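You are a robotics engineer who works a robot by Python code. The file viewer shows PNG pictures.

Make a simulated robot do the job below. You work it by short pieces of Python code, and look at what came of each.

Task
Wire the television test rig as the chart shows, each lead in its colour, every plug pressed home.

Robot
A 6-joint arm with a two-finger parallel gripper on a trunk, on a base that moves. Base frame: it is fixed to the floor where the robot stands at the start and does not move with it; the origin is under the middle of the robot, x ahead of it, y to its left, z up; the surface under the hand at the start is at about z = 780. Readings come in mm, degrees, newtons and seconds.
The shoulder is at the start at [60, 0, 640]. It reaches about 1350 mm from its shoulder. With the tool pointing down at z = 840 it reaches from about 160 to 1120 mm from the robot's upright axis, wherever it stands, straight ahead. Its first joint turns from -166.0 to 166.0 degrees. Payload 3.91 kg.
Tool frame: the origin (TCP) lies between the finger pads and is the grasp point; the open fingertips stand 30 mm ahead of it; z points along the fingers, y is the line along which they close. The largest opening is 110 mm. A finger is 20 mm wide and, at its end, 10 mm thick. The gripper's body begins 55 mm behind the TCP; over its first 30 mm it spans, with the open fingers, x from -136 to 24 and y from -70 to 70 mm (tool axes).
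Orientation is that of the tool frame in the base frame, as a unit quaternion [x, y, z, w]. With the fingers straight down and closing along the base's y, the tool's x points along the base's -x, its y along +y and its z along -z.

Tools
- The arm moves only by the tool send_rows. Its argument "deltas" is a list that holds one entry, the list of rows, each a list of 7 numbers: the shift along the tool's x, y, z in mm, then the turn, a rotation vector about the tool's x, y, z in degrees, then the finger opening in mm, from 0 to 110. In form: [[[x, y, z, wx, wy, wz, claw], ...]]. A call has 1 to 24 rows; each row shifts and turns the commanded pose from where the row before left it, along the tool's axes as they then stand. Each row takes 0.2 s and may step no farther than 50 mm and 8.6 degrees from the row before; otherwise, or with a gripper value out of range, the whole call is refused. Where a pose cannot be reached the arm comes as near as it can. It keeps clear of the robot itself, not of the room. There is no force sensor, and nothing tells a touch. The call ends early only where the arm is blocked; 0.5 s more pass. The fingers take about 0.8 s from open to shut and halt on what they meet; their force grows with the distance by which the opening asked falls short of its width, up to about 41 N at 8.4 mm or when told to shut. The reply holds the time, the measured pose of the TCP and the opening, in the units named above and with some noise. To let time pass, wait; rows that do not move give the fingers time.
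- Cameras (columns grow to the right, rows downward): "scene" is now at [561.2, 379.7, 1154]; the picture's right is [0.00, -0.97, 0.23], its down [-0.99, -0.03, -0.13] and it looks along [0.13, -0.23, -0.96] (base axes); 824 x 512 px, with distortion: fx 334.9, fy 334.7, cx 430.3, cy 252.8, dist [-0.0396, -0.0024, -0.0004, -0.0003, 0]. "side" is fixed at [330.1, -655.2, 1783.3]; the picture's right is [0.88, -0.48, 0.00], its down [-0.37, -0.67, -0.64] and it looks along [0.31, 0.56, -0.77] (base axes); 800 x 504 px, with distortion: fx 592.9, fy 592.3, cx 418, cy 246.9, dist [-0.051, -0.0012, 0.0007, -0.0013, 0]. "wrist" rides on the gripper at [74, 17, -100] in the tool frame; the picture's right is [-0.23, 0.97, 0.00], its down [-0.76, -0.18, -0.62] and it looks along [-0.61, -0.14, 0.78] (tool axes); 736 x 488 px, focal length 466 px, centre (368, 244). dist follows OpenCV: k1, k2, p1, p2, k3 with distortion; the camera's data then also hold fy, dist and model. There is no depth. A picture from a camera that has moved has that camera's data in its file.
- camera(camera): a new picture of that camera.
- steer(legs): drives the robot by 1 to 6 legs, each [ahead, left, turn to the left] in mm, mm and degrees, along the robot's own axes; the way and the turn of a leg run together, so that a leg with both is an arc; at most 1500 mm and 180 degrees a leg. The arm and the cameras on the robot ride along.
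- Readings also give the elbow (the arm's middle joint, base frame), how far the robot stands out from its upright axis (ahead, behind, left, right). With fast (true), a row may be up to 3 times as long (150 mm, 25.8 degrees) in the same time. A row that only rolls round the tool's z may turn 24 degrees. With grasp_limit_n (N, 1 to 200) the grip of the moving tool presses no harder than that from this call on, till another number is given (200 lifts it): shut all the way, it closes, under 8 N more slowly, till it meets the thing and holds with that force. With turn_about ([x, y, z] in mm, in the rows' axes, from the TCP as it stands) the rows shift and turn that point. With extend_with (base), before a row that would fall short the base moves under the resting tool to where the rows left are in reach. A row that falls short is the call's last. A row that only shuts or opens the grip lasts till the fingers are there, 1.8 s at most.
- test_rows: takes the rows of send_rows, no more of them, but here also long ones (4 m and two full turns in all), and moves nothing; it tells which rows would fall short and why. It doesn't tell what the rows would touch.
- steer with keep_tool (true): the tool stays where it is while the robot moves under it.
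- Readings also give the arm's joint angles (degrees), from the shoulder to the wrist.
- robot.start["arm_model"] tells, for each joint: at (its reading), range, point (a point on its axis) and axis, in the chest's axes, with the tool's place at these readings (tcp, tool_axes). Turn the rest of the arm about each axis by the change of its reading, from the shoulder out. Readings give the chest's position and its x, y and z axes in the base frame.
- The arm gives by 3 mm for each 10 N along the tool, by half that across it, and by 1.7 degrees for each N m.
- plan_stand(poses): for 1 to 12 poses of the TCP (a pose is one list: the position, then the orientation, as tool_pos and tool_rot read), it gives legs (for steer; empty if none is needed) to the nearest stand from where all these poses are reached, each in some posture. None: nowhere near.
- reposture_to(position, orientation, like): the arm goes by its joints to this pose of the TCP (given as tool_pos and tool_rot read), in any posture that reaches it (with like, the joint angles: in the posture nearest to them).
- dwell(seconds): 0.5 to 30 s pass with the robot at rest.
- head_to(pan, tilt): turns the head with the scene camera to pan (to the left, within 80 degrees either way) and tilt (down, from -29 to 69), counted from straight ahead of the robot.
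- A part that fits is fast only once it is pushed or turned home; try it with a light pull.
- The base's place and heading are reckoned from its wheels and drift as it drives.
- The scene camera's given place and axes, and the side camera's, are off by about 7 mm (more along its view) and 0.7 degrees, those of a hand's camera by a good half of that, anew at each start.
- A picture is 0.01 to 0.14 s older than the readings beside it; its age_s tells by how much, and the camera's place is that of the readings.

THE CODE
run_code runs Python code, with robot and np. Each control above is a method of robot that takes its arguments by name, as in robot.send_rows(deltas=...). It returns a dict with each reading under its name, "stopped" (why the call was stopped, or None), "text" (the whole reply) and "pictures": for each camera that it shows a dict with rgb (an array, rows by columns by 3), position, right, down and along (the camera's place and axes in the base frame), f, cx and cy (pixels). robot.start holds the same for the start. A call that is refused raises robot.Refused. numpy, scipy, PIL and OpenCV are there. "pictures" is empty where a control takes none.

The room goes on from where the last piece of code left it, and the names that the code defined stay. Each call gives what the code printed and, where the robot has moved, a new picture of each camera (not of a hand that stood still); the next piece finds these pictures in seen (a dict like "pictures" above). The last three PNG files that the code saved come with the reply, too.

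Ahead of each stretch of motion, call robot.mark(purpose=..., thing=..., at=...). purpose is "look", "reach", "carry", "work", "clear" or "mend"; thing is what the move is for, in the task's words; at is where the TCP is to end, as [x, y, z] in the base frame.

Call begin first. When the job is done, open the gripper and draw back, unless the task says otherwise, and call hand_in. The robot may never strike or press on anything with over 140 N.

Request:
begin()

```text
The code runs in /workdir/runs/start0.
t: 0.0
tool_pos: [439.5, 401.8, 1115.6]
tool_rot: [0.0, 1.0, -0.002, -0.001]
width: 110.0
joint angles: [-46.8, -3.8, 0.0, 89.5, 0.0, 94.3, 46.8]
elbow: [64.8, 4.9, 1234.3]
robot x, y, heading: [-0.2, 4.6, 0.1]
stands out: [576.0, 305.0, 471.0, 305.0]
chest position: [61.6, -1.0, 639.0]
chest axes: [[1.0, 0.0, -0.0021], [0.0, 1.0, -0.0013], [0.0021, 0.0013, 1.0]]
head pan, tilt: [-13.4, -7.8]
at 0 s; pictures: scene, wrist, side
```

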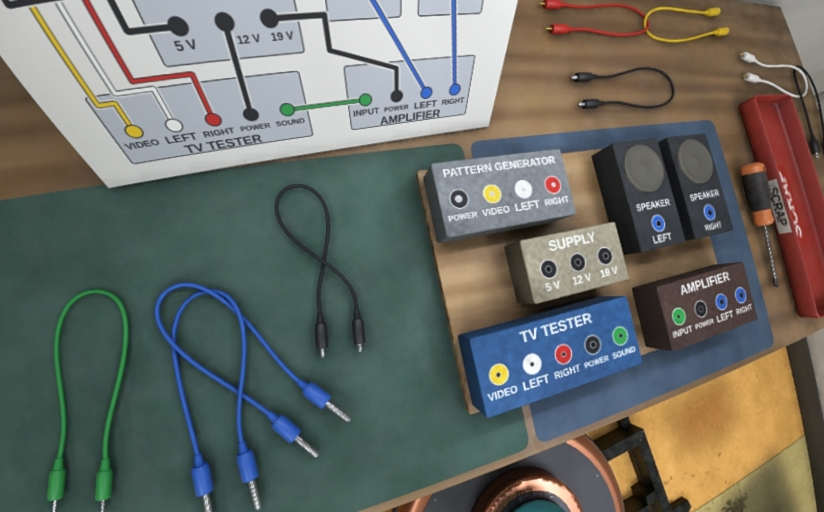

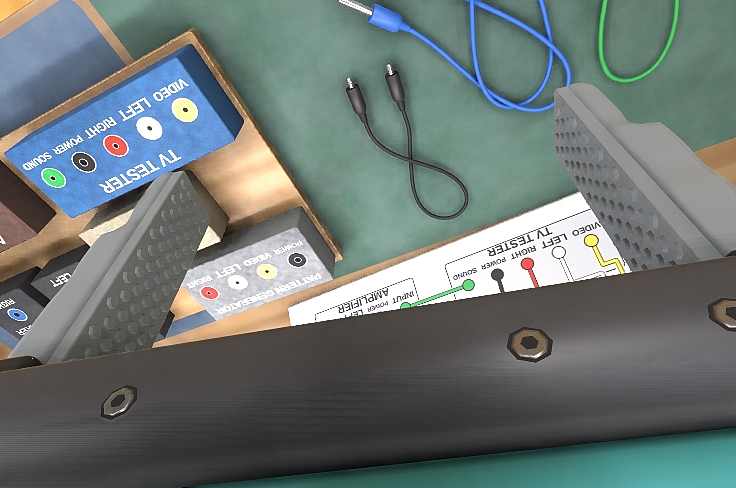

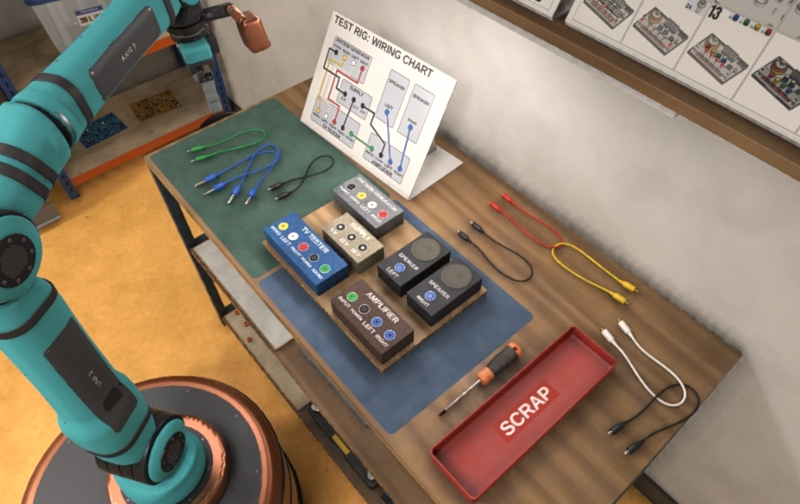

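```python
import numpy as np, cv2
from PIL import Image
s=robot.start
print({k:v for k,v in s.items() if k not in('pictures',)})
for k,p in s['pictures'].items():
    print(k,{a:b for a,b in p.items() if a!='rgb'},p['rgb'].shape)
def crop(img,box,sc,name):
    x0,y0,x1,y1=box
    im=Image.fromarray(img[y0:y1,x0:x1]).resize((int((x1-x0)*sc),int((y1-y0)*sc)),Image.BICUBIC); im.save(name)
crop(s['pictures']['side']['rgb'],(290,0,470,210),5,'a.png')
crop(s['pictures']['scene']['rgb'],(0,0,530,200),2.5,'b.png')
```

```text
{'stopped': None, 'text': 't: 0.0\ntool_pos: [439.5, 401.8, 1115.6]\ntool_rot: [0.0, 1.0, -0.002, -0.001]\nwidth: 110.0\njoint angles: [-46.8, -3.8, 0.0, 89.5, 0.0, 94.3, 46.8]\nelbow: [64.8, 4.9, 1234.3]\nrobot x, y, heading: [-0.2, 4.6, 0.1]\nstands out: [576.0, 305.0, 471.0, 305.0]\nchest position: [61.6, -1.0, 639.0]\nchest axes: [[1.0, 0.0, -0.0021], [0.0, 1.0, -0.0013], [0.0021, 0.0013, 1.0]]\nhead pan, tilt: [-13.4, -7.8]', 't': 0.0, 'tool_pos': [439.5, 401.8, 1115.6], 'tool_rot': [0.0, 1.0, -0.002, -0.001], 'width': 110.0, 'joint angles': [-46.8, -3.8, 0.0, 89.5, 0.0, 94.3, 46.8], 'elbow': [64.8, 4.9, 1234.3], 'robot x, y, heading': [-0.2, 4.6, 0.1], 'stands out': [576.0, 305.0, 471.0, 305.0], 'chest position': [61.6, -1.0, 639.0], 'chest axes': [[1.0, 0.0, -0.0021], [0.0, 1.0, -0.0013], [0.0021, 0.0013, 1.0]], 'head pan, tilt': [-13.4, -7.8], 'arm_model': {'at': [-46.81, -3.83, 0.0, 89.46, -0.03, 94.32, 46.81], 'range': [[-164.0, 164.0], [-84.0, 118.0], [0.0, 0.0], [2.0, 147.0], [-164.0, 164.0], [-115.0, 115.0], [-172.0, 172.0]], 'point': [[-1.0, -0.6, -149.3], [-1.4, -0.8, 0.7], [-9.9, -9.7, 178.1], [1.8, 3.2, 595.2], [118.8, 127.8, 655.1], [372.7, 398.3, 684.4], [372.9, 398.4, 614.4]], 'axis': [[0.0021, 0.0013, -1.0], [-0.729, 0.6845, -0.0007],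 [0.0, 0.0, 0.0], [-0.729, 0.6845, -0.0007], [0.6823, 0.7268, 0.0786], [-0.729, 0.6845, -0.0013], [0.0033, 0.0016, -1.0]], 'slides': [False, False, False, False, False, False, False], 'tcp': [373.4, 398.6, 479.4], 'tool_axes': [[-1.0, 0.0001, -0.0033], [0.0001, 1.0, 0.0016], [0.0033, 0.0016, -1.0]]}}
scene {'position': array([ 561.2,  379.7, 1154. ]), 'right': array([ 1.000e-04, -9.726e-01,  2.327e-01]), 'down': array([-0.991 , -0.0313, -0.1304]), 'along': array([ 0.1341, -0.2306, -0.9638]), 'f': 334.9, 'cx': 430.3, 'cy': 252.8, 'fy': 334.7, 'dist': array([-0.0396, -0.0024, -0.0004, -0.0003,  0.    ]), 'model': 'radial', 'age_s': 0.025} (512, 824, 3)
wrist {'position': array([ 365.5,  418.4, 1216.7]), 'right': array([ 2.265e-01,  9.740e-01, -3.000e-04]), 'down': array([ 0.7622, -0.1771,  0.6226]), 'along': array([ 0.6064, -0.1412, -0.7825]), 'f': 466.3, 'cx': 368.0, 'cy': 244.0, 'age_s': 0.044} (488, 736, 3)
side {'position': array([ 330.1, -655.2, 1783.3]), 'right': array([ 0.8757, -0.4828,  0.    ]), 'down': array([-0.3709, -0.6728, -0.6401]), 'along': array([ 0.3091,  0.5606, -0.7683]), 'f': 592.9, 'cx': 418.0, 'cy': 246.9, 'fy': 592.3, 'dist': array([-0.051 , -0.0012,  0.0007, -0.0013,  0.    ]), 'model': 'radial', 'age_s': 0.029} (504, 800, 3)
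at 0 s; pictures: a.png, b.png
```

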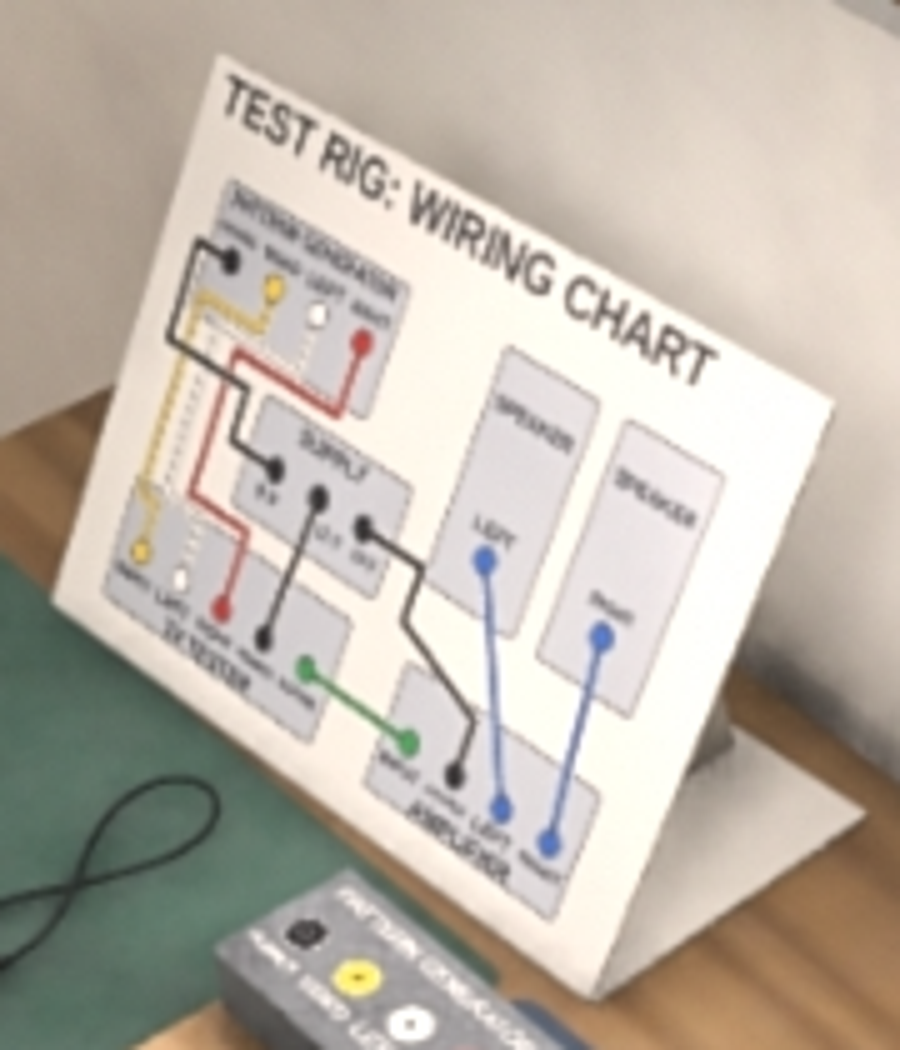

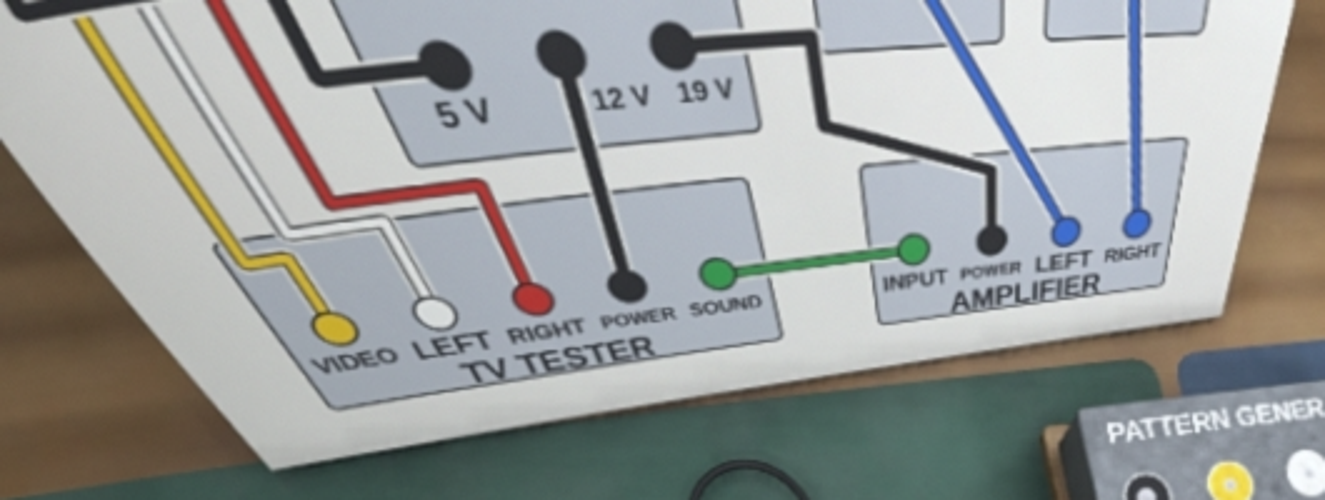

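```python
import time
def avgpic(cam,n=6):
    ps=[robot.camera(camera=cam) for i in range(n)]
    p=dict(ps[0]['pictures'][cam])
    p['rgb']=np.clip(np.mean([q['pictures'][cam]['rgb'].astype(float) for q in ps],0)+.5,0,255).astype(np.uint8)
    p['reads']=[{k:v for k,v in q.items() if k not in('pictures','text')} for q in ps]
    p['poses']=[(q['pictures'][cam]['position'],q['pictures'][cam]['right'],q['pictures'][cam]['down'],q['pictures'][cam]['along']) for q in ps]
    return p
S0=avgpic('side',8); C0=avgpic('scene',8); W0=avgpic('wrist',8)
for r in S0['reads'][:4]: print(r)
for q in C0['poses']: print(q)
for q in W0['poses'][:3]: print(q)
crop(S0['rgb'],(130,0,310,130),6,'a.png')
crop(S0['rgb'],(170,110,500,380),3.5,'b.png')
crop(S0['rgb'],(440,170,760,480),3.5,'c.png')
```

```text
{'stopped': None, 'taken': ''}
{'stopped': None, 'taken': ''}
{'stopped': None, 'taken': ''}
{'stopped': None, 'taken': ''}
(array([ 561.2,  379.7, 1154. ]), array([ 1.000e-04, -9.726e-01,  2.327e-01]), array([-0.991 , -0.0313, -0.1304]), array([ 0.1341, -0.2306, -0.9638]))
(array([ 561.2,  379.7, 1154. ]), array([ 1.000e-04, -9.726e-01,  2.327e-01]), array([-0.991 , -0.0313, -0.1304]), array([ 0.1341, -0.2306, -0.9638]))
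(array([ 561.2,  379.7, 1154. ]), array([ 1.000e-04, -9.726e-01,  2.327e-01]), array([-0.991 , -0.0313, -0.1304]), array([ 0.1341, -0.2306, -0.9638]))
(array([ 561.2,  379.7, 1154. ]), array([ 1.000e-04, -9.726e-01,  2.327e-01]), array([-0.991 , -0.0313, -0.1304]), array([ 0.1341, -0.2306, -0.9638]))
(array([ 561.2,  379.7, 1154. ]), array([ 1.000e-04, -9.726e-01,  2.327e-01]), array([-0.991 , -0.0313, -0.1304]), array([ 0.1341, -0.2306, -0.9638]))
(array([ 561.2,  379.7, 1154. ]), array([ 1.000e-04, -9.726e-01,  2.327e-01]), array([-0.991 , -0.0313, -0.1304]), array([ 0.1341, -0.2306, -0.9638]))
(array([ 561.2,  379.7, 1154. ]), array([ 1.000e-04, -9.726e-01,  2.327e-01]), array([-0.991 , -0.0313, -0.1304]), array([ 0.1341, -0.2306, -0.9638]))
(array([ 561.2,  379.7, 1154. ]), array([ 1.000e-04, -9.726e-01,  2.327e-01]), array([-0.991 , -0.0313, -0.1304]), array([ 0.1341, -0.2306, -0.9638]))
(array([ 365.5,  418.4, 1216.7]), array([ 2.265e-01,  9.740e-01, -3.000e-04]), array([ 0.7622, -0.1771,  0.6226]), array([ 0.6064, -0.1412, -0.7825]))
(array([ 365.5,  418.4, 1216.7]), array([ 2.265e-01,  9.740e-01, -3.000e-04]), array([ 0.7622, -0.1771,  0.6226]), array([ 0.6064, -0.1412, -0.7825]))
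(array([ 365.5,  418.4, 1216.7]), array([ 2.265e-01,  9.740e-01, -3.000e-04]), array([ 0.7622, -0.1771,  0.6226]), array([ 0.6064, -0.1412, -0.7825]))
at 0 s; pictures: a.png, b.png, c.png
```

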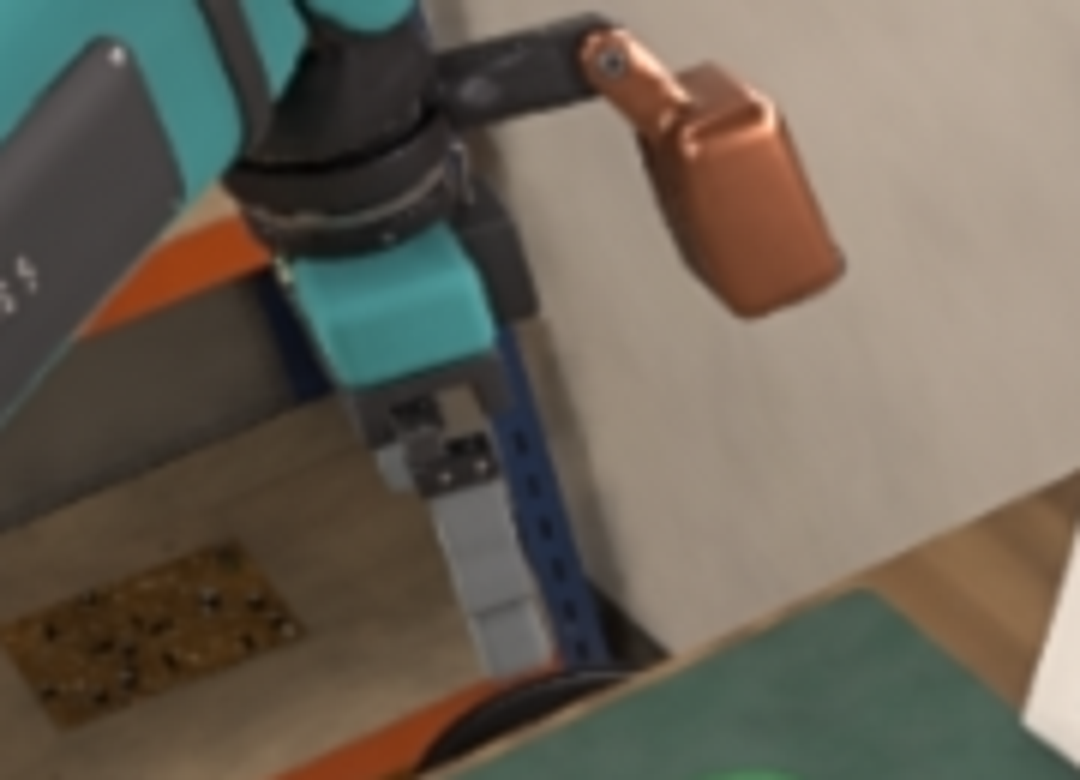

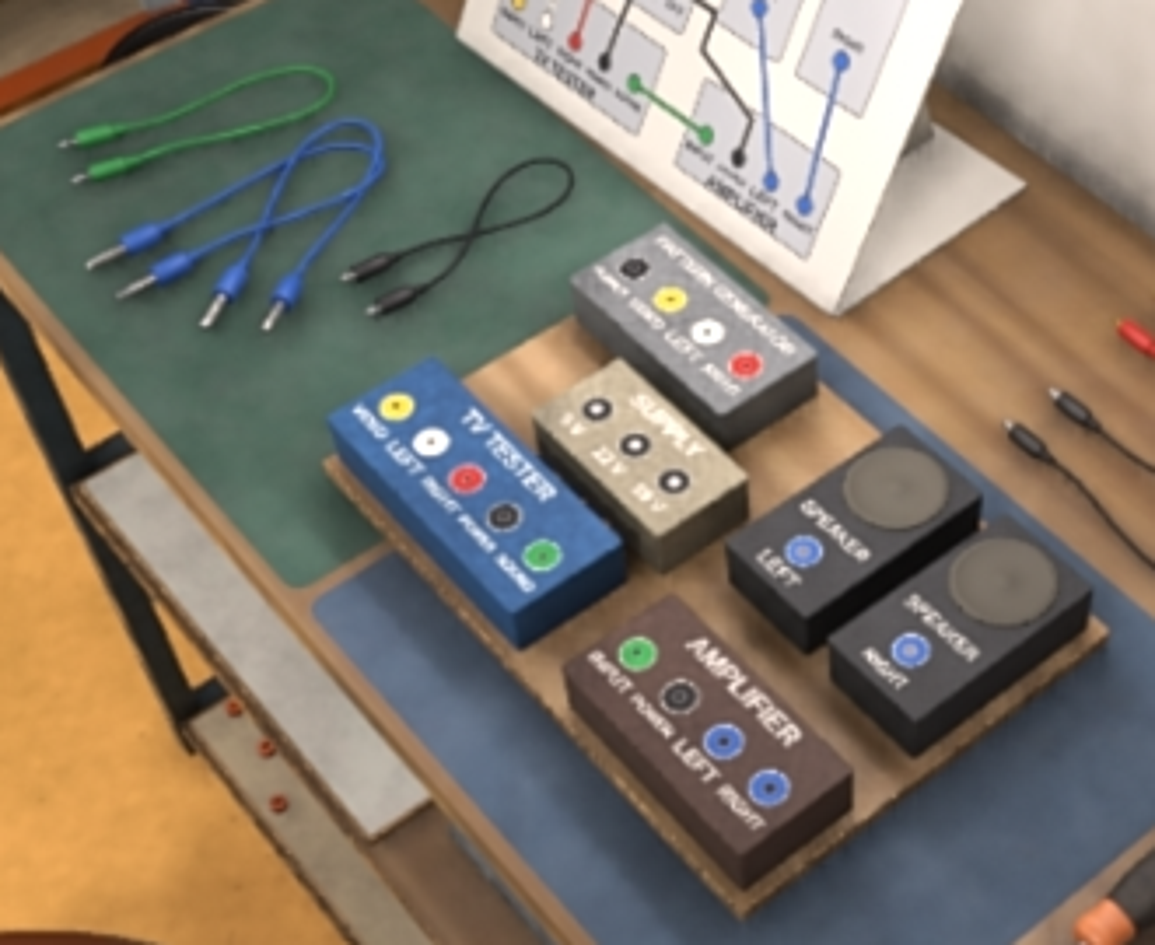

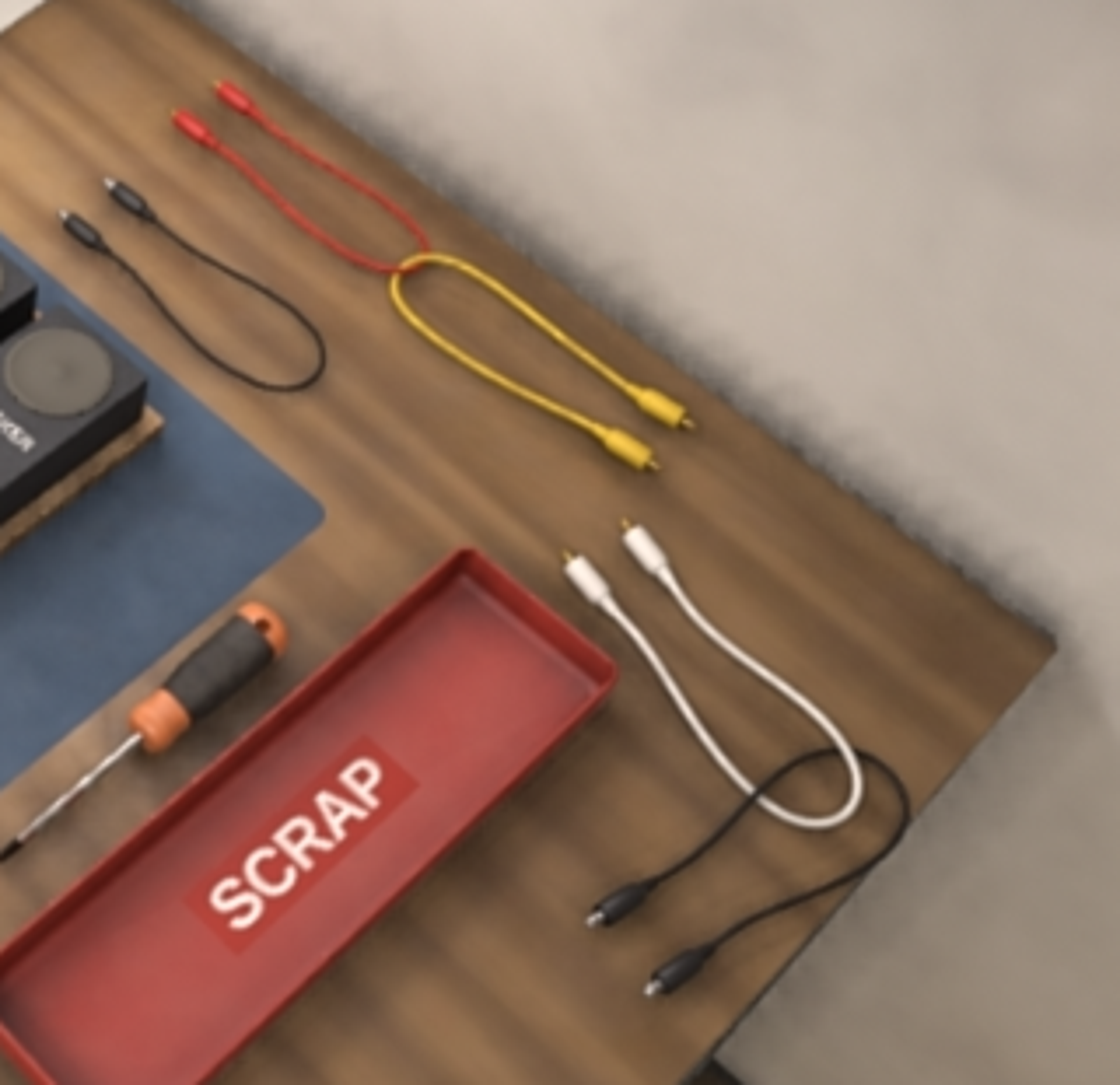

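```python
from scipy.spatial.transform import Rotation as Rot
from scipy.optimize import least_squares
np.set_printoptions(precision=2,suppress=True,linewidth=160)
def cam_of(p):
    R=np.array([p['right'],p['down'],p['along']],float).T
    U,_,Vt=np.linalg.svd(R); R=U@Vt
    K=np.array([[p['f'],0,p['cx']],[0,p.get('fy',p['f']),p['cy']],[0,0,1.]])
    return dict(R=R,c=np.array(p['position'],float),K=K,d=np.array(p.get('dist',np.zeros(5)),float))
def proj(c,X):
    X=np.atleast_2d(np.array(X,float)); Y=(X-c['c'])@c['R']
    x=Y[:,0]/Y[:,2]; y=Y[:,1]/Y[:,2]; k1,k2,p1,p2,k3=c['d']; r2=x*x+y*y
    s=1+k1*r2+k2*r2*r2+k3*r2**3
    xd=x*s+2*p1*x*y+p2*(r2+2*x*x); yd=y*s+p1*(r2+2*y*y)+2*p2*x*y
    return np.c_[c['K'][0,0]*xd+c['K'][0,2],c['K'][1,1]*yd+c['K'][1,2]]
def ray(c,uv):
    uv=np.atleast_2d(np.array(uv,float))
    n=cv2.undistortPointsIter(uv.reshape(-1,1,2),c['K'],c['d'],None,None,(3,50,1e-9)).reshape(-1,2)
    d=np.c_[n,np.ones(len(n))]@c['R'].T
    return d/np.linalg.norm(d,axis=1)[:,None]
def onz(c,uv,z):
    d=ray(c,uv); t=(z-c['c'][2])/d[:,2]; return c['c']+d*t[:,None]
def tri(obs):
    A=np.zeros((3,3));b=np.zeros(3)
    for c,uv in obs:
        d=ray(c,uv)[0]; M=np.eye(3)-np.outer(d,d); A+=M; b+=M@c['c']
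    X=np.linalg.solve(A,b)
    return X,[np.round(proj(c,X)[0]-np.array(uv),1).tolist() for c,uv in obs]
cs,cc,cw=cam_of(S0),cam_of(C0),cam_of(W0)
print(proj(cs,[[561.2,379.7,1154],[439.5,401.8,1115.6],[439.5,346.8,1085.6],[365.5,418.4,1216.7]]))
def gridcrop(img,box,sc,name,step=10,pts=None):
    x0,y0,x1,y1=[int(v) for v in box]
    x0=max(x0,0);y0=max(y0,0);x1=min(x1,img.shape[1]);y1=min(y1,img.shape[0])
    im=cv2.resize(img[y0:y1,x0:x1],None,fx=sc,fy=sc,interpolation=cv2.INTER_CUBIC).copy()
    f=lambda u,v:(int(round((u-x0+.5)*sc-.5)),int(round((v-y0+.5)*sc-.5)))
    for u in range((x0//step+1)*step,x1,step):
        a=f(u,y0)[0]; cv2.line(im,(a,0),(a,8),(255,255,0),1); cv2.putText(im,str(u),(a-12,20),0,.38,(255,255,0),1,cv2.LINE_AA)
    for v in range((y0//step+1)*step,y1,step):
        a=f(x0,v)[1]; cv2.line(im,(0,a),(8,a),(255,255,0),1); cv2.putText(im,str(v),(10,a+4),0,.38,(255,255,0),1,cv2.LINE_AA)
    if pts is not None:
        for u,v in pts: cv2.drawMarker(im,f(u,v),(255,0,255),cv2.MARKER_CROSS,9,1)
    if name: Image.fromarray(im).save(name)
    return im
gridcrop(C0['rgb'],(410,120,790,430),3.5,'a.png',20)
gridcrop(W0['rgb'],(0,0,500,340),2.5,'b.png',20)
gridcrop(C0['rgb'],(520,0,824,170),4,'c.png',20)
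```

```text
[[263.97  50.89]
 [204.35  80.14]
 [216.26 107.8 ]
 [146.7   39.95]]
at 0 s; pictures: a.png, b.png, c.png
```

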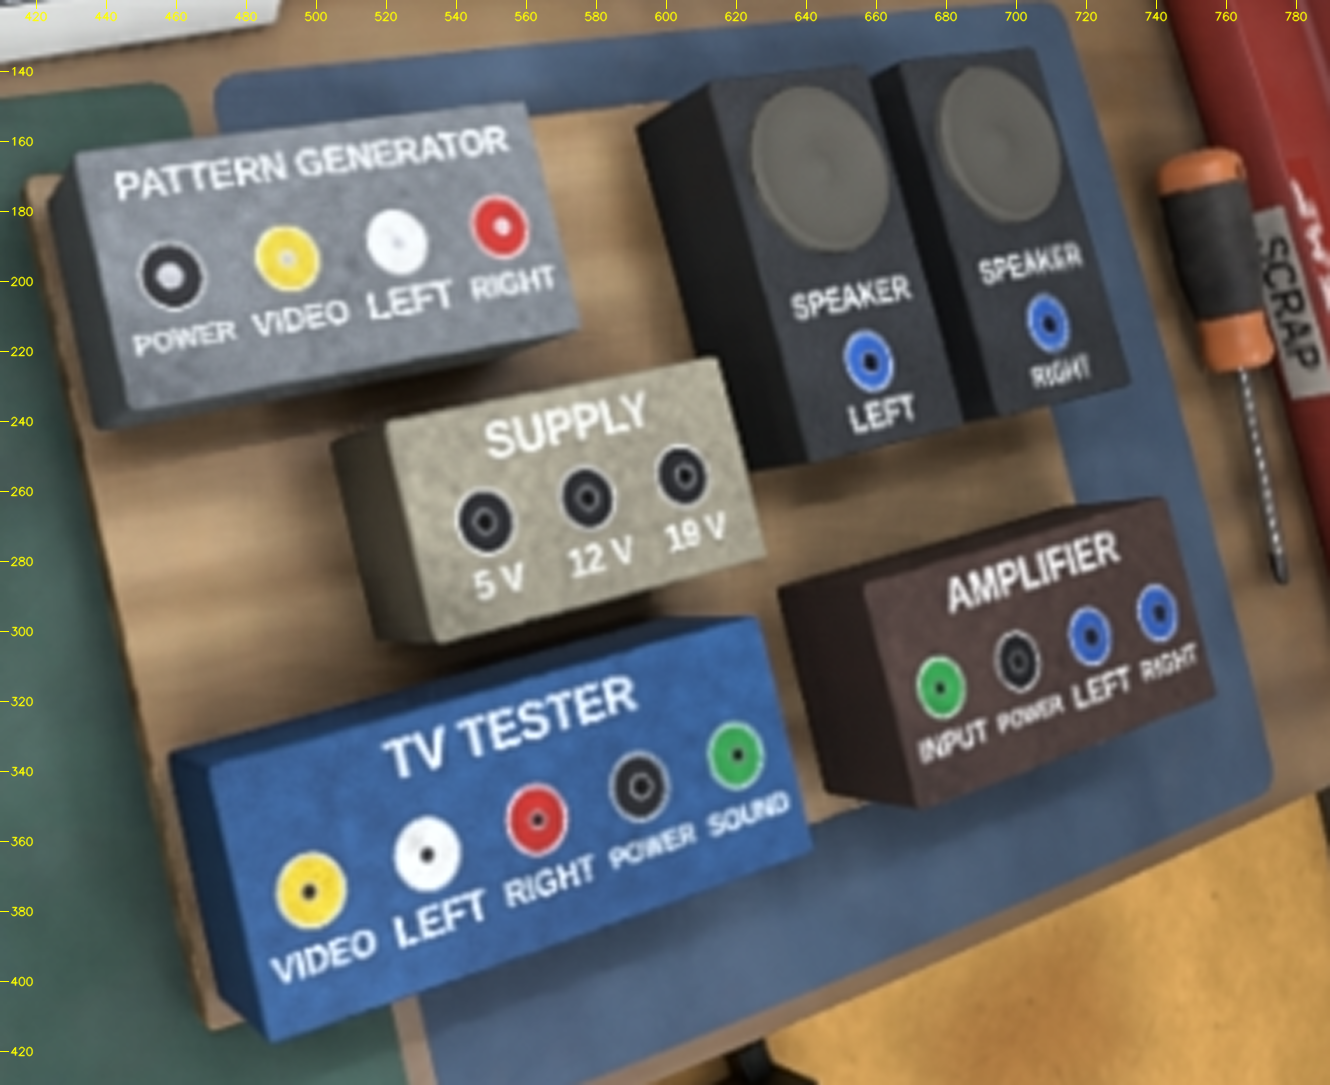

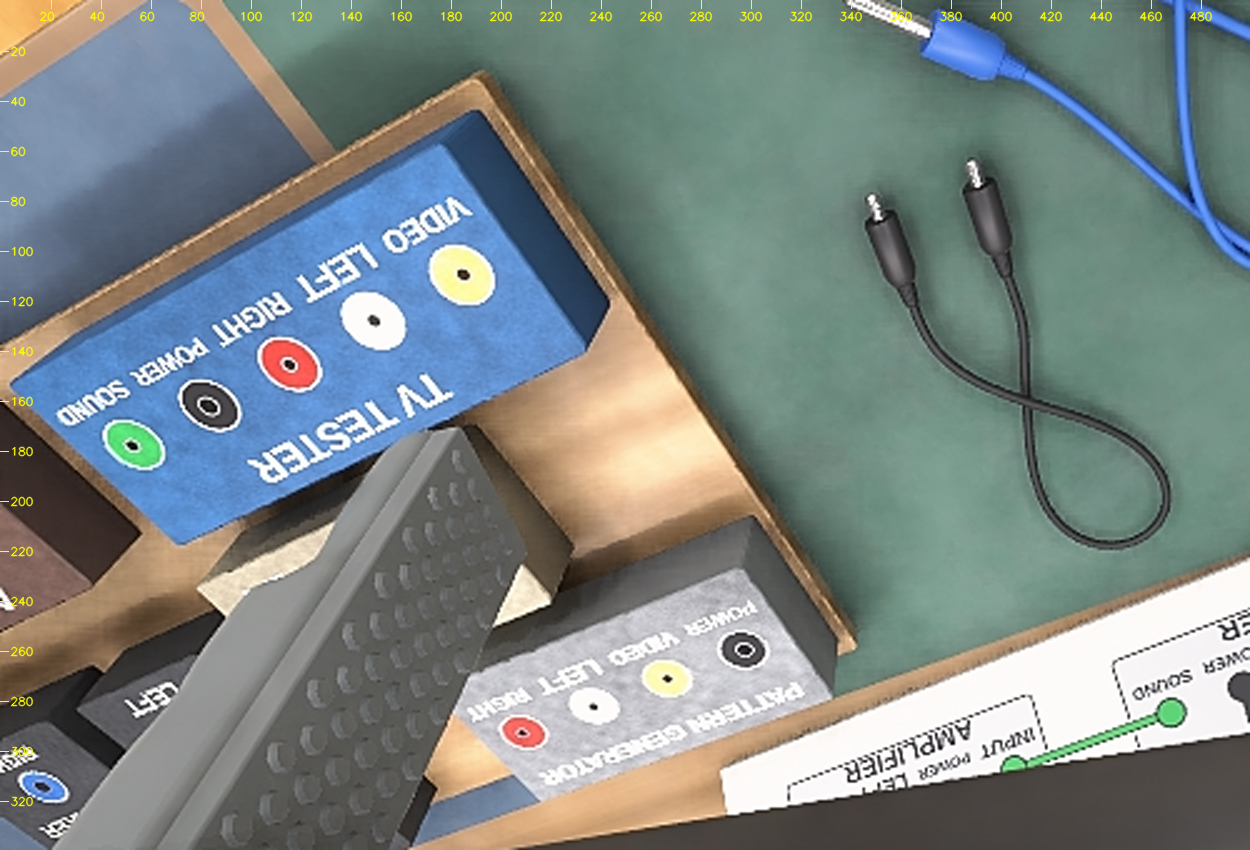

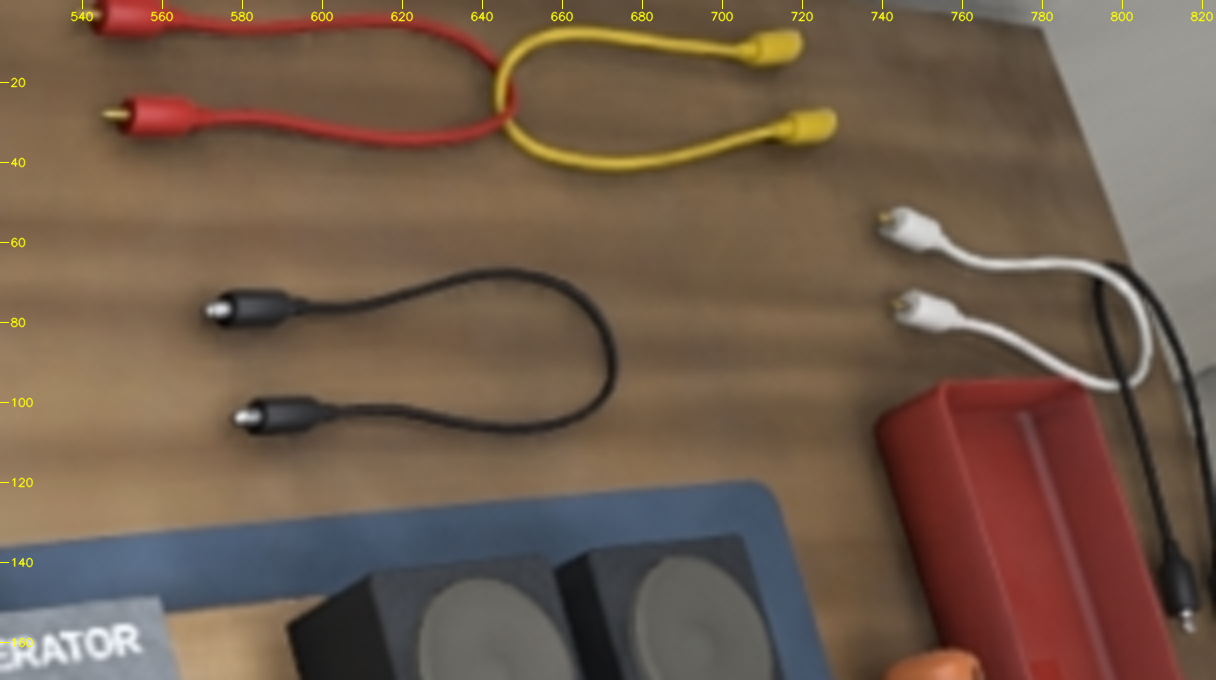

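```python
def uncrop(pts,x0,y0,sc): return (np.array(pts,float)+.5)/sc-.5+np.array([x0,y0])
names=['pgP','pgV','pgL','pgR','s5','s12','s19','tvV','tvL','tvR','tvP','tvS','amI','amP','amL','amR','spL','spR']
sc_=dict(zip(names,uncrop([(171,275),(287,258),(397,242),(500,226),(485,521),(588,497),(682,475),(310,890),(427,854),(537,819),(639,786),(736,755),(940,687),(1017,661),(1089,636),(1157,612),(869,361),(1048,323)],410,120,3.5)))
sd_=dict(zip(names,uncrop([(634,268),(670,299),(707,332),(745,365),(597,408),(635,444),(674,481),(396,406),(431,441),(467,478),(505,516),(542,555),(637,653),(680,696),(724,741),(769,787),(803,551),(909,650)],170,110,3.5)))
wr_=dict(zip(['tvV','tvL','tvR','tvP','tvS','pgP','pgV','pgL','pgR','spR'],uncrop([(462,274),(373,320),(289,364),(209,405),(133,444),(744,649),(667,678),(593,706),(522,732),(43,787)],0,0,2.5)))
for n in names:
    o=[(cc,sc_[n]),(cs,sd_[n])]+([(cw,wr_[n])] if n in wr_ else [])
    print(n,*tri(o))
gridcrop(C0['rgb'],(20,170,390,512),3,'a.png',20)
gridcrop(W0['rgb'],(320,0,700,230),3,'b.png',20)
gridcrop(S0['rgb'],(140,90,350,220),6,'c.png',10)
```

```text
pgP [665.2  271.18 832.64] [[1.3, -0.8], [-0.1, -0.1], [0.8, -1.0]]
pgV [673.25 233.45 833.02] [[1.7, -0.8], [-0.2, -0.0], [1.2, -1.0]]
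pgL [681.36 195.43 833.03] [[1.9, -0.7], [-0.1, -0.0], [1.4, -1.2]]
pgR [689.48 157.78 833.2 ] [[2.1, -0.4], [-0.1, 0.1], [1.8, -1.0]]
s5 [593.53 170.49 832.06] [[0.1, -0.6], [-0.3, 0.1]]
s12 [601.86 132.54 832.03] [[0.1, -0.5], [-0.2, 0.1]]
s19 [610.16  95.15 831.44] [[0.1, -0.5], [-0.2, 0.1]]
tvV [485.11 231.12 832.65] [[1.5, 0.2], [-0.4, 0.3], [2.3, 0.7]]
tvL [493.39 193.35 833.06] [[1.7, 0.2], [-0.5, 0.4], [2.6, 0.7]]
tvR [501.74 155.4  833.02] [[1.8, 0.2], [-0.4, 0.3], [2.7, 0.5]]
tvP [510.16 117.5  832.7 ] [[2.0, 0.0], [-0.6, 0.4], [3.0, 0.5]]
tvS [518.12  79.9  832.94] [[1.9, 0.3], [-0.4, 0.4], [2.9, 0.4]]
amI [538.48  -8.01 831.42] [[0.0, -0.3], [-0.2, 0.1]]
amP [546.93 -45.61 831.37] [[0.1, -0.4], [-0.2, 0.1]]
amL [555.27 -83.36 831.13] [[0.0, -0.3], [-0.2, 0.1]]
amR [ 563.6  -120.91  831.23] [[0.0, -0.2], [-0.1, 0.0]]
spL [653.25  11.12 831.36] [[0.1, -0.3], [-0.1, 0.1]]
spR [672.32 -80.78 832.86] [[2.0, 0.3], [0.1, 0.1], [2.3, -0.8]]
at 0 s; pictures: a.png, b.png, c.png
```

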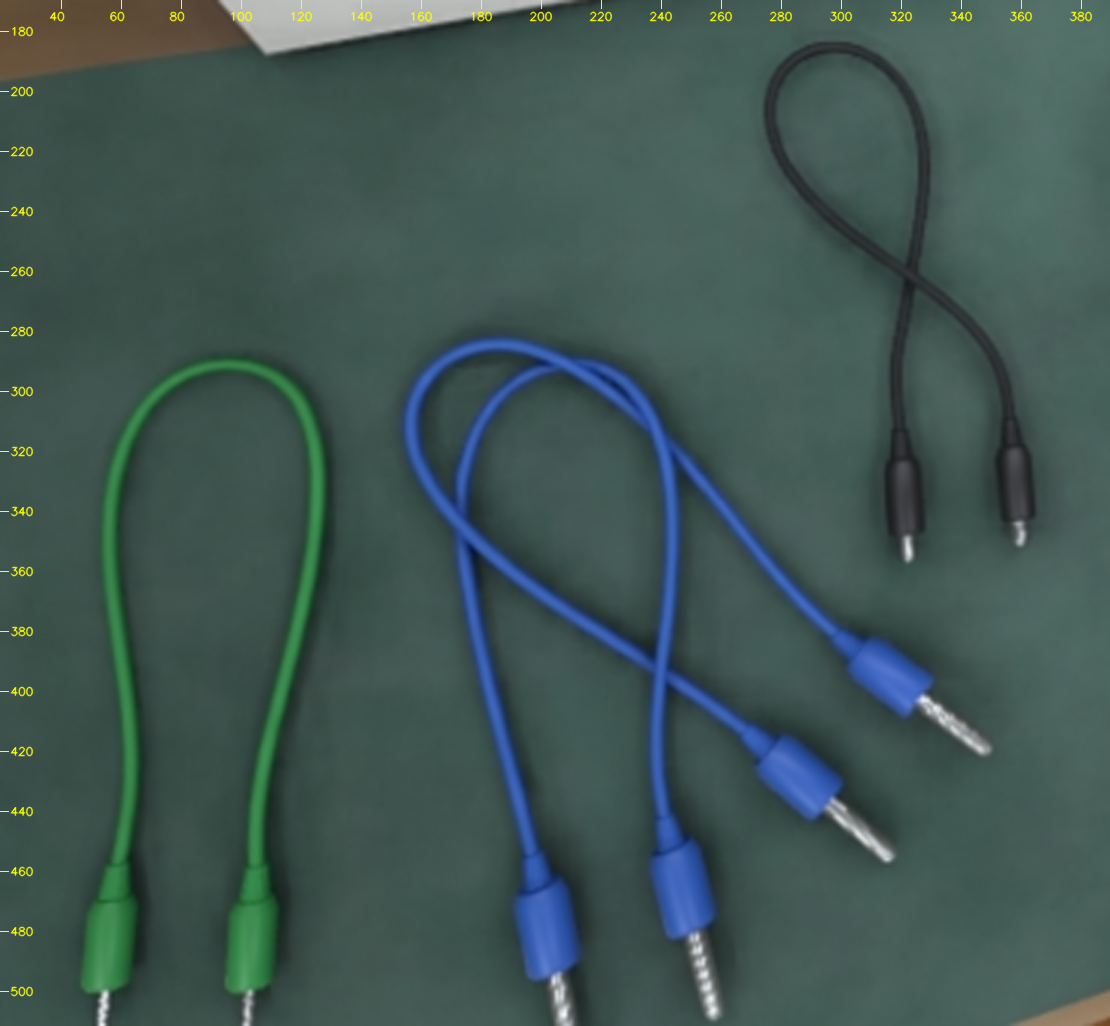

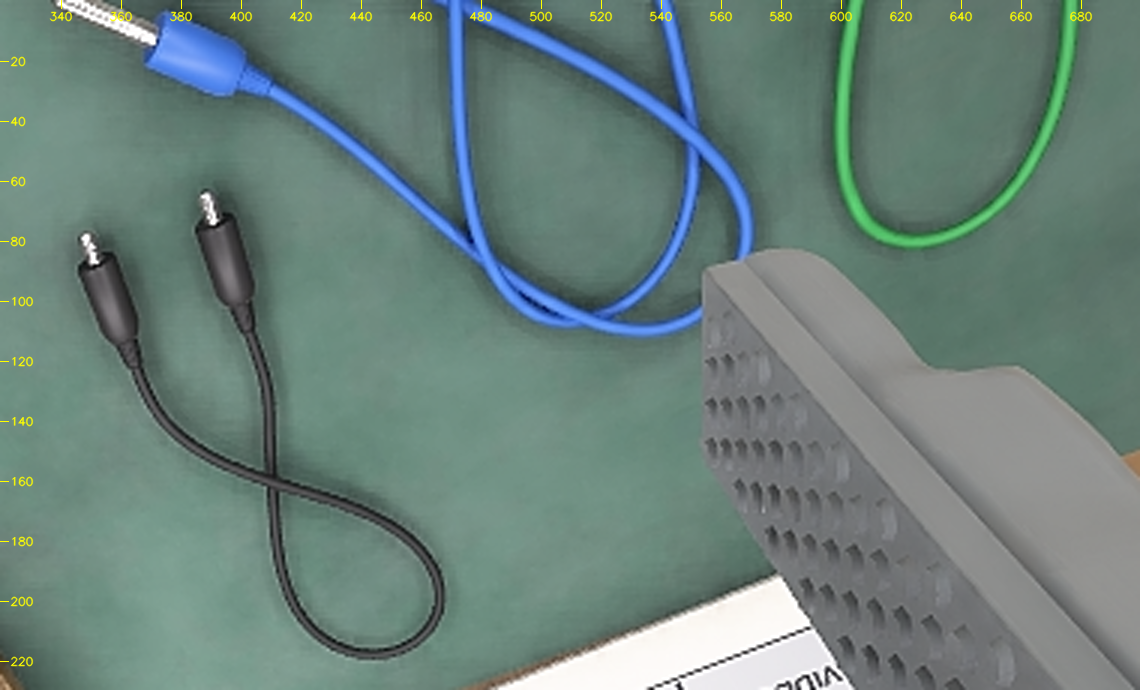

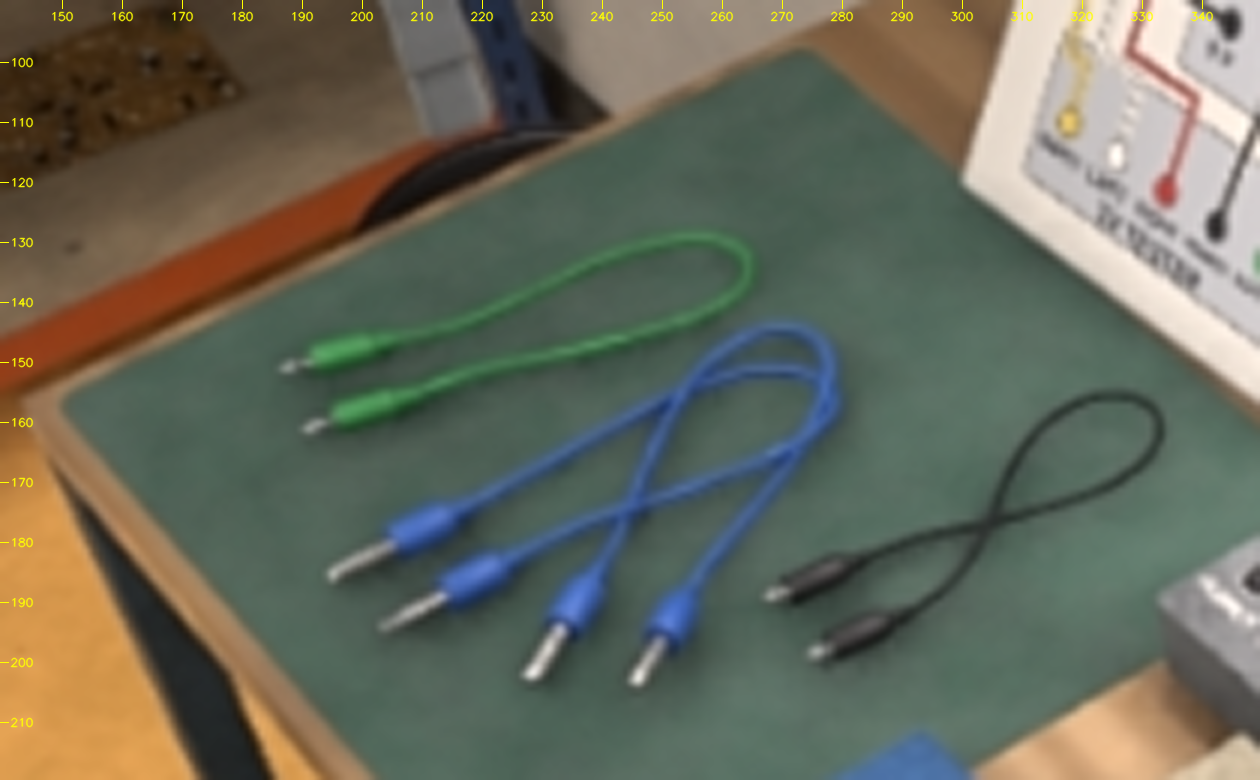

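```python
A=lambda p:uncrop([p],20,170,3)[0]; B=lambda p:uncrop([p],320,0,3)[0]; Cc=lambda p:uncrop([p],140,90,6)[0]
print('blk1 tip',*tri([(cc,A((908,561))),(cw,B((205,191))),(cs,Cc((765,596)))]))
print('blk2 tip',*tri([(cc,A((1020,545))),(cw,B((86,232))),(cs,Cc((808,656)))]))
print('blu4 tip',*tri([(cc,A((989,751))),(cs,Cc((636,684)))]))
print('blu3 tip',*tri([(cc,A((892,858))),(cs,Cc((530,681)))]))
print('blu2 tip',*tri([(cc,A((715,1018))),(cs,Cc((380,630)))]))
def ortho(c,img,z,xr=(300,1200),yr=(-750,850),s=0.8):
    xs=np.arange(xr[1],xr[0],-1/s); ys=np.arange(yr[1],yr[0],-1/s)
    X,Y=np.meshgrid(xs,ys,indexing='ij')
    P=np.c_[X.ravel(),Y.ravel(),np.full(X.size,z)]
    uv=proj(c,P).reshape(X.shape+(2,)).astype(np.float32)
    Yc=((P-c['c'])@c['R']); bad=((Yc[:,2]<=0)|((Yc[:,0]**2+Yc[:,1]**2)>3.5*Yc[:,2]**2)).reshape(X.shape)
    uv[bad]=-10
    return cv2.remap(img,uv[...,0],uv[...,1],cv2.INTER_CUBIC)
def ortho_show(c,img,z,name,xr=(300,1200),yr=(-750,850),s=0.8,step=100,pts=None):
    im=ortho(c,img,z,xr,yr,s).copy()
    for x in range((int(xr[0])//step+1)*step,int(xr[1]),step):
        v=int((xr[1]-x)*s); cv2.line(im,(0,v),(8,v),(255,255,0),1); cv2.putText(im,str(x),(10,v+4),0,.4,(255,255,0),1,cv2.LINE_AA)
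        for y in range((int(yr[0])//step+1)*step,int(yr[1]),step):
            cv2.drawMarker(im,(int((yr[1]-y)*s),v),(255,255,0),cv2.MARKER_CROSS,5,1)
    for y in range((int(yr[0])//step+1)*step,int(yr[1]),step):
        u=int((yr[1]-y)*s); cv2.line(im,(u,0),(u,8),(255,255,0),1); cv2.putText(im,str(y),(u-14,20),0,.4,(255,255,0),1,cv2.LINE_AA)
    if pts is not None:
        for p in pts: cv2.drawMarker(im,(int(round((yr[1]-p[1])*s)),int(round((xr[1]-p[0])*s))),(255,0,255),cv2.MARKER_CROSS,9,1)
    if name: Image.fromarray(im).save(name)
    return im
ortho_show(cs,S0['rgb'],783,'a.png',s=0.9)
ortho_show(cc,C0['rgb'],783,'b.png',s=0.9)
```

```text
blk1 tip [501.47 405.46 785.5 ] [[0.1, -0.3], [0.2, 0.9], [-0.4, 0.2]]
blk2 tip [505.55 367.46 783.52] [[0.4, -0.5], [0.4, 0.5], [-0.4, 0.1]]
blu4 tip [440.1  376.56 793.01] [[0.4, -1.1], [-0.5, -0.1]]
blu3 tip [404.92 407.37 784.7 ] [[0.6, -1.2], [-0.5, -0.1]]
blu2 tip [360.93 460.42 788.04] [[0.6, -1.1], [-0.4, -0.2]]
at 0 s; pictures: a.png, b.png
```

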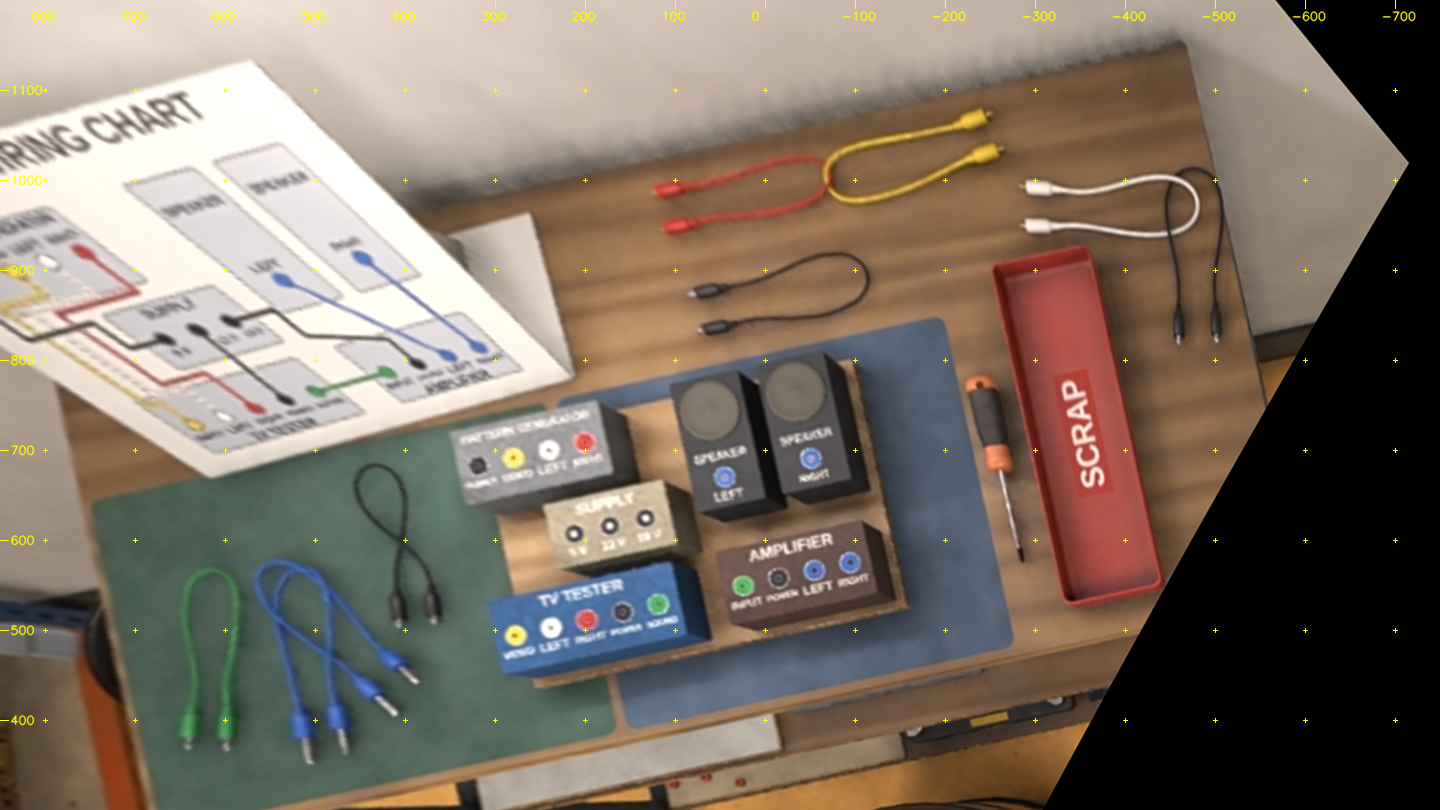

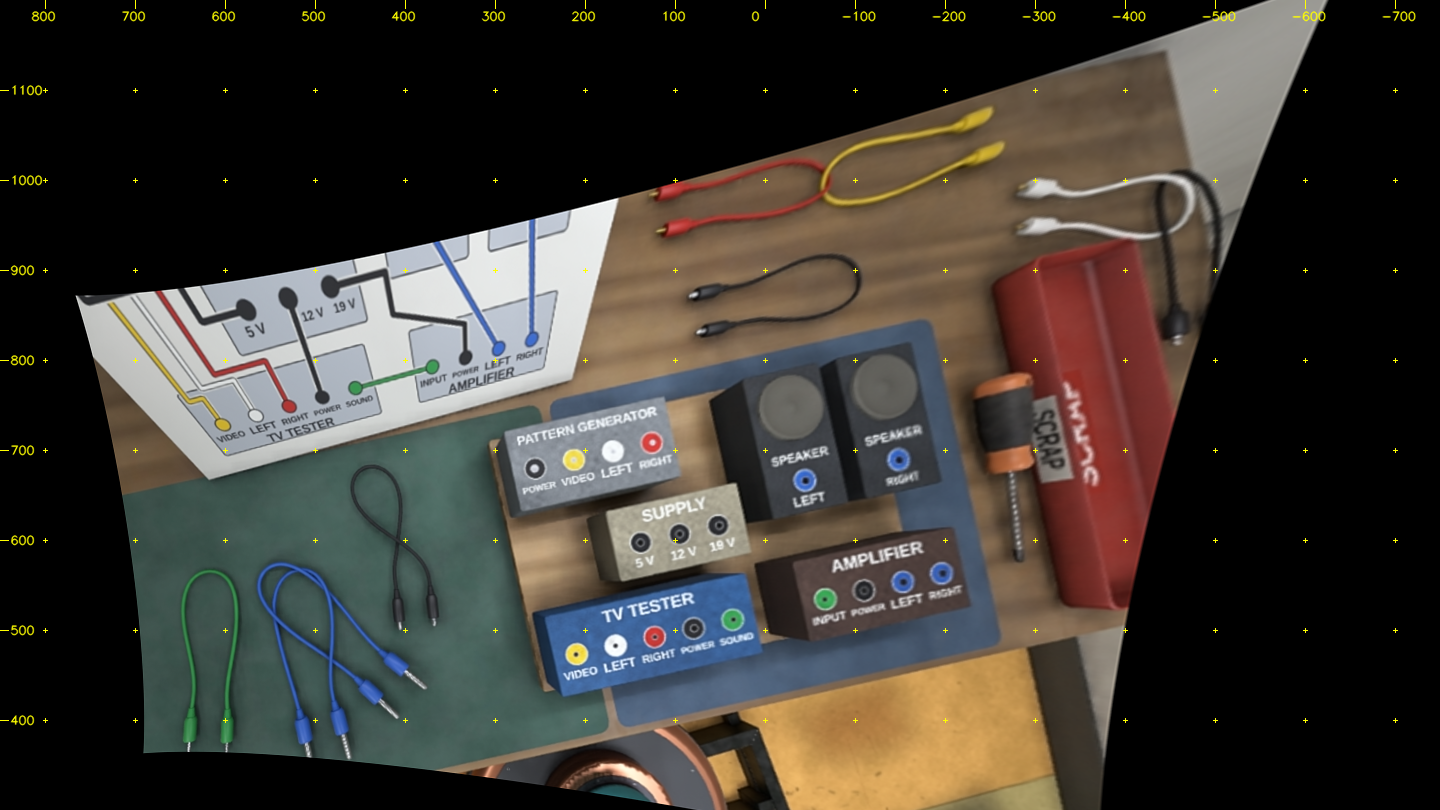

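```python
gridcrop(S0['rgb'],(440,0,800,200),3.5,'a.png',20)
gridcrop(S0['rgb'],(560,320,800,504),4,'b.png',20)
th=np.radians(12.3); U=np.array([np.cos(th),np.sin(th),0]); V=np.array([-np.sin(th),np.cos(th),0])
for uv in [(742,352),(600,261),(460,160)]:
    P=onz(cs,uv,780)[0]; print('edge',P,P@U,P@V)
for uv in [(640,478),(670,500)]:
    P=onz(cs,uv,0)[0]; print('floor',P,P@U,P@V)
for uv in [(800,160),(640,85),(480,10)]:
    d=ray(cs,uv)[0]
    for u in (1050,950,900,850,800,750):
        t=(u-cs['c']@U)/(d@U); print(uv,u,cs['c']+t*d)
```

```text
edge [1158.99 -462.31  780.  ] 1033.902927925319 -698.6000413379962
edge [1060.83 -148.92  780.  ] 1004.7538307262188 -371.485439481749
edge [963.72 275.19 780.  ] 1000.2226347991286 63.57522717353602
floor [1195.01 -463.17    0.  ] 1068.9124638795613 -707.1102922193141
floor [1228.69 -556.86    0.  ] 1081.8599911831031 -805.8230005189838
(800, 160) 1050 [1152.51 -357.   1198.58]
(800, 160) 950 [1057.66 -391.39 1266.02]
(800, 160) 900 [1010.23 -408.59 1299.74]
(800, 160) 850 [ 962.81 -425.79 1333.46]
(800, 160) 800 [ 915.38 -442.98 1367.18]
(800, 160) 750 [ 867.96 -460.18 1400.9 ]
(640, 85) 1050 [1091.74  -78.28 1178.5 ]
(640, 85) 950 [1003.9  -144.82 1248.26]
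(640, 85) 900 [ 959.97 -178.09 1283.13]
(640, 85) 850 [ 916.05 -211.36 1318.01]
(640, 85) 800 [ 872.13 -244.63 1352.89]
(640, 85) 750 [ 828.21 -277.9  1387.76]
(480, 10) 1050 [1008.13  305.17 1156.87]
(480, 10) 950 [ 929.93  194.4  1229.12]
(480, 10) 900 [ 890.83  139.02 1265.24]
(480, 10) 850 [ 851.73   83.64 1301.37]
(480, 10) 800 [ 812.63   28.26 1337.49]
(480, 10) 750 [ 773.53  -27.12 1373.61]
at 0 s; pictures: a.png, b.png
```

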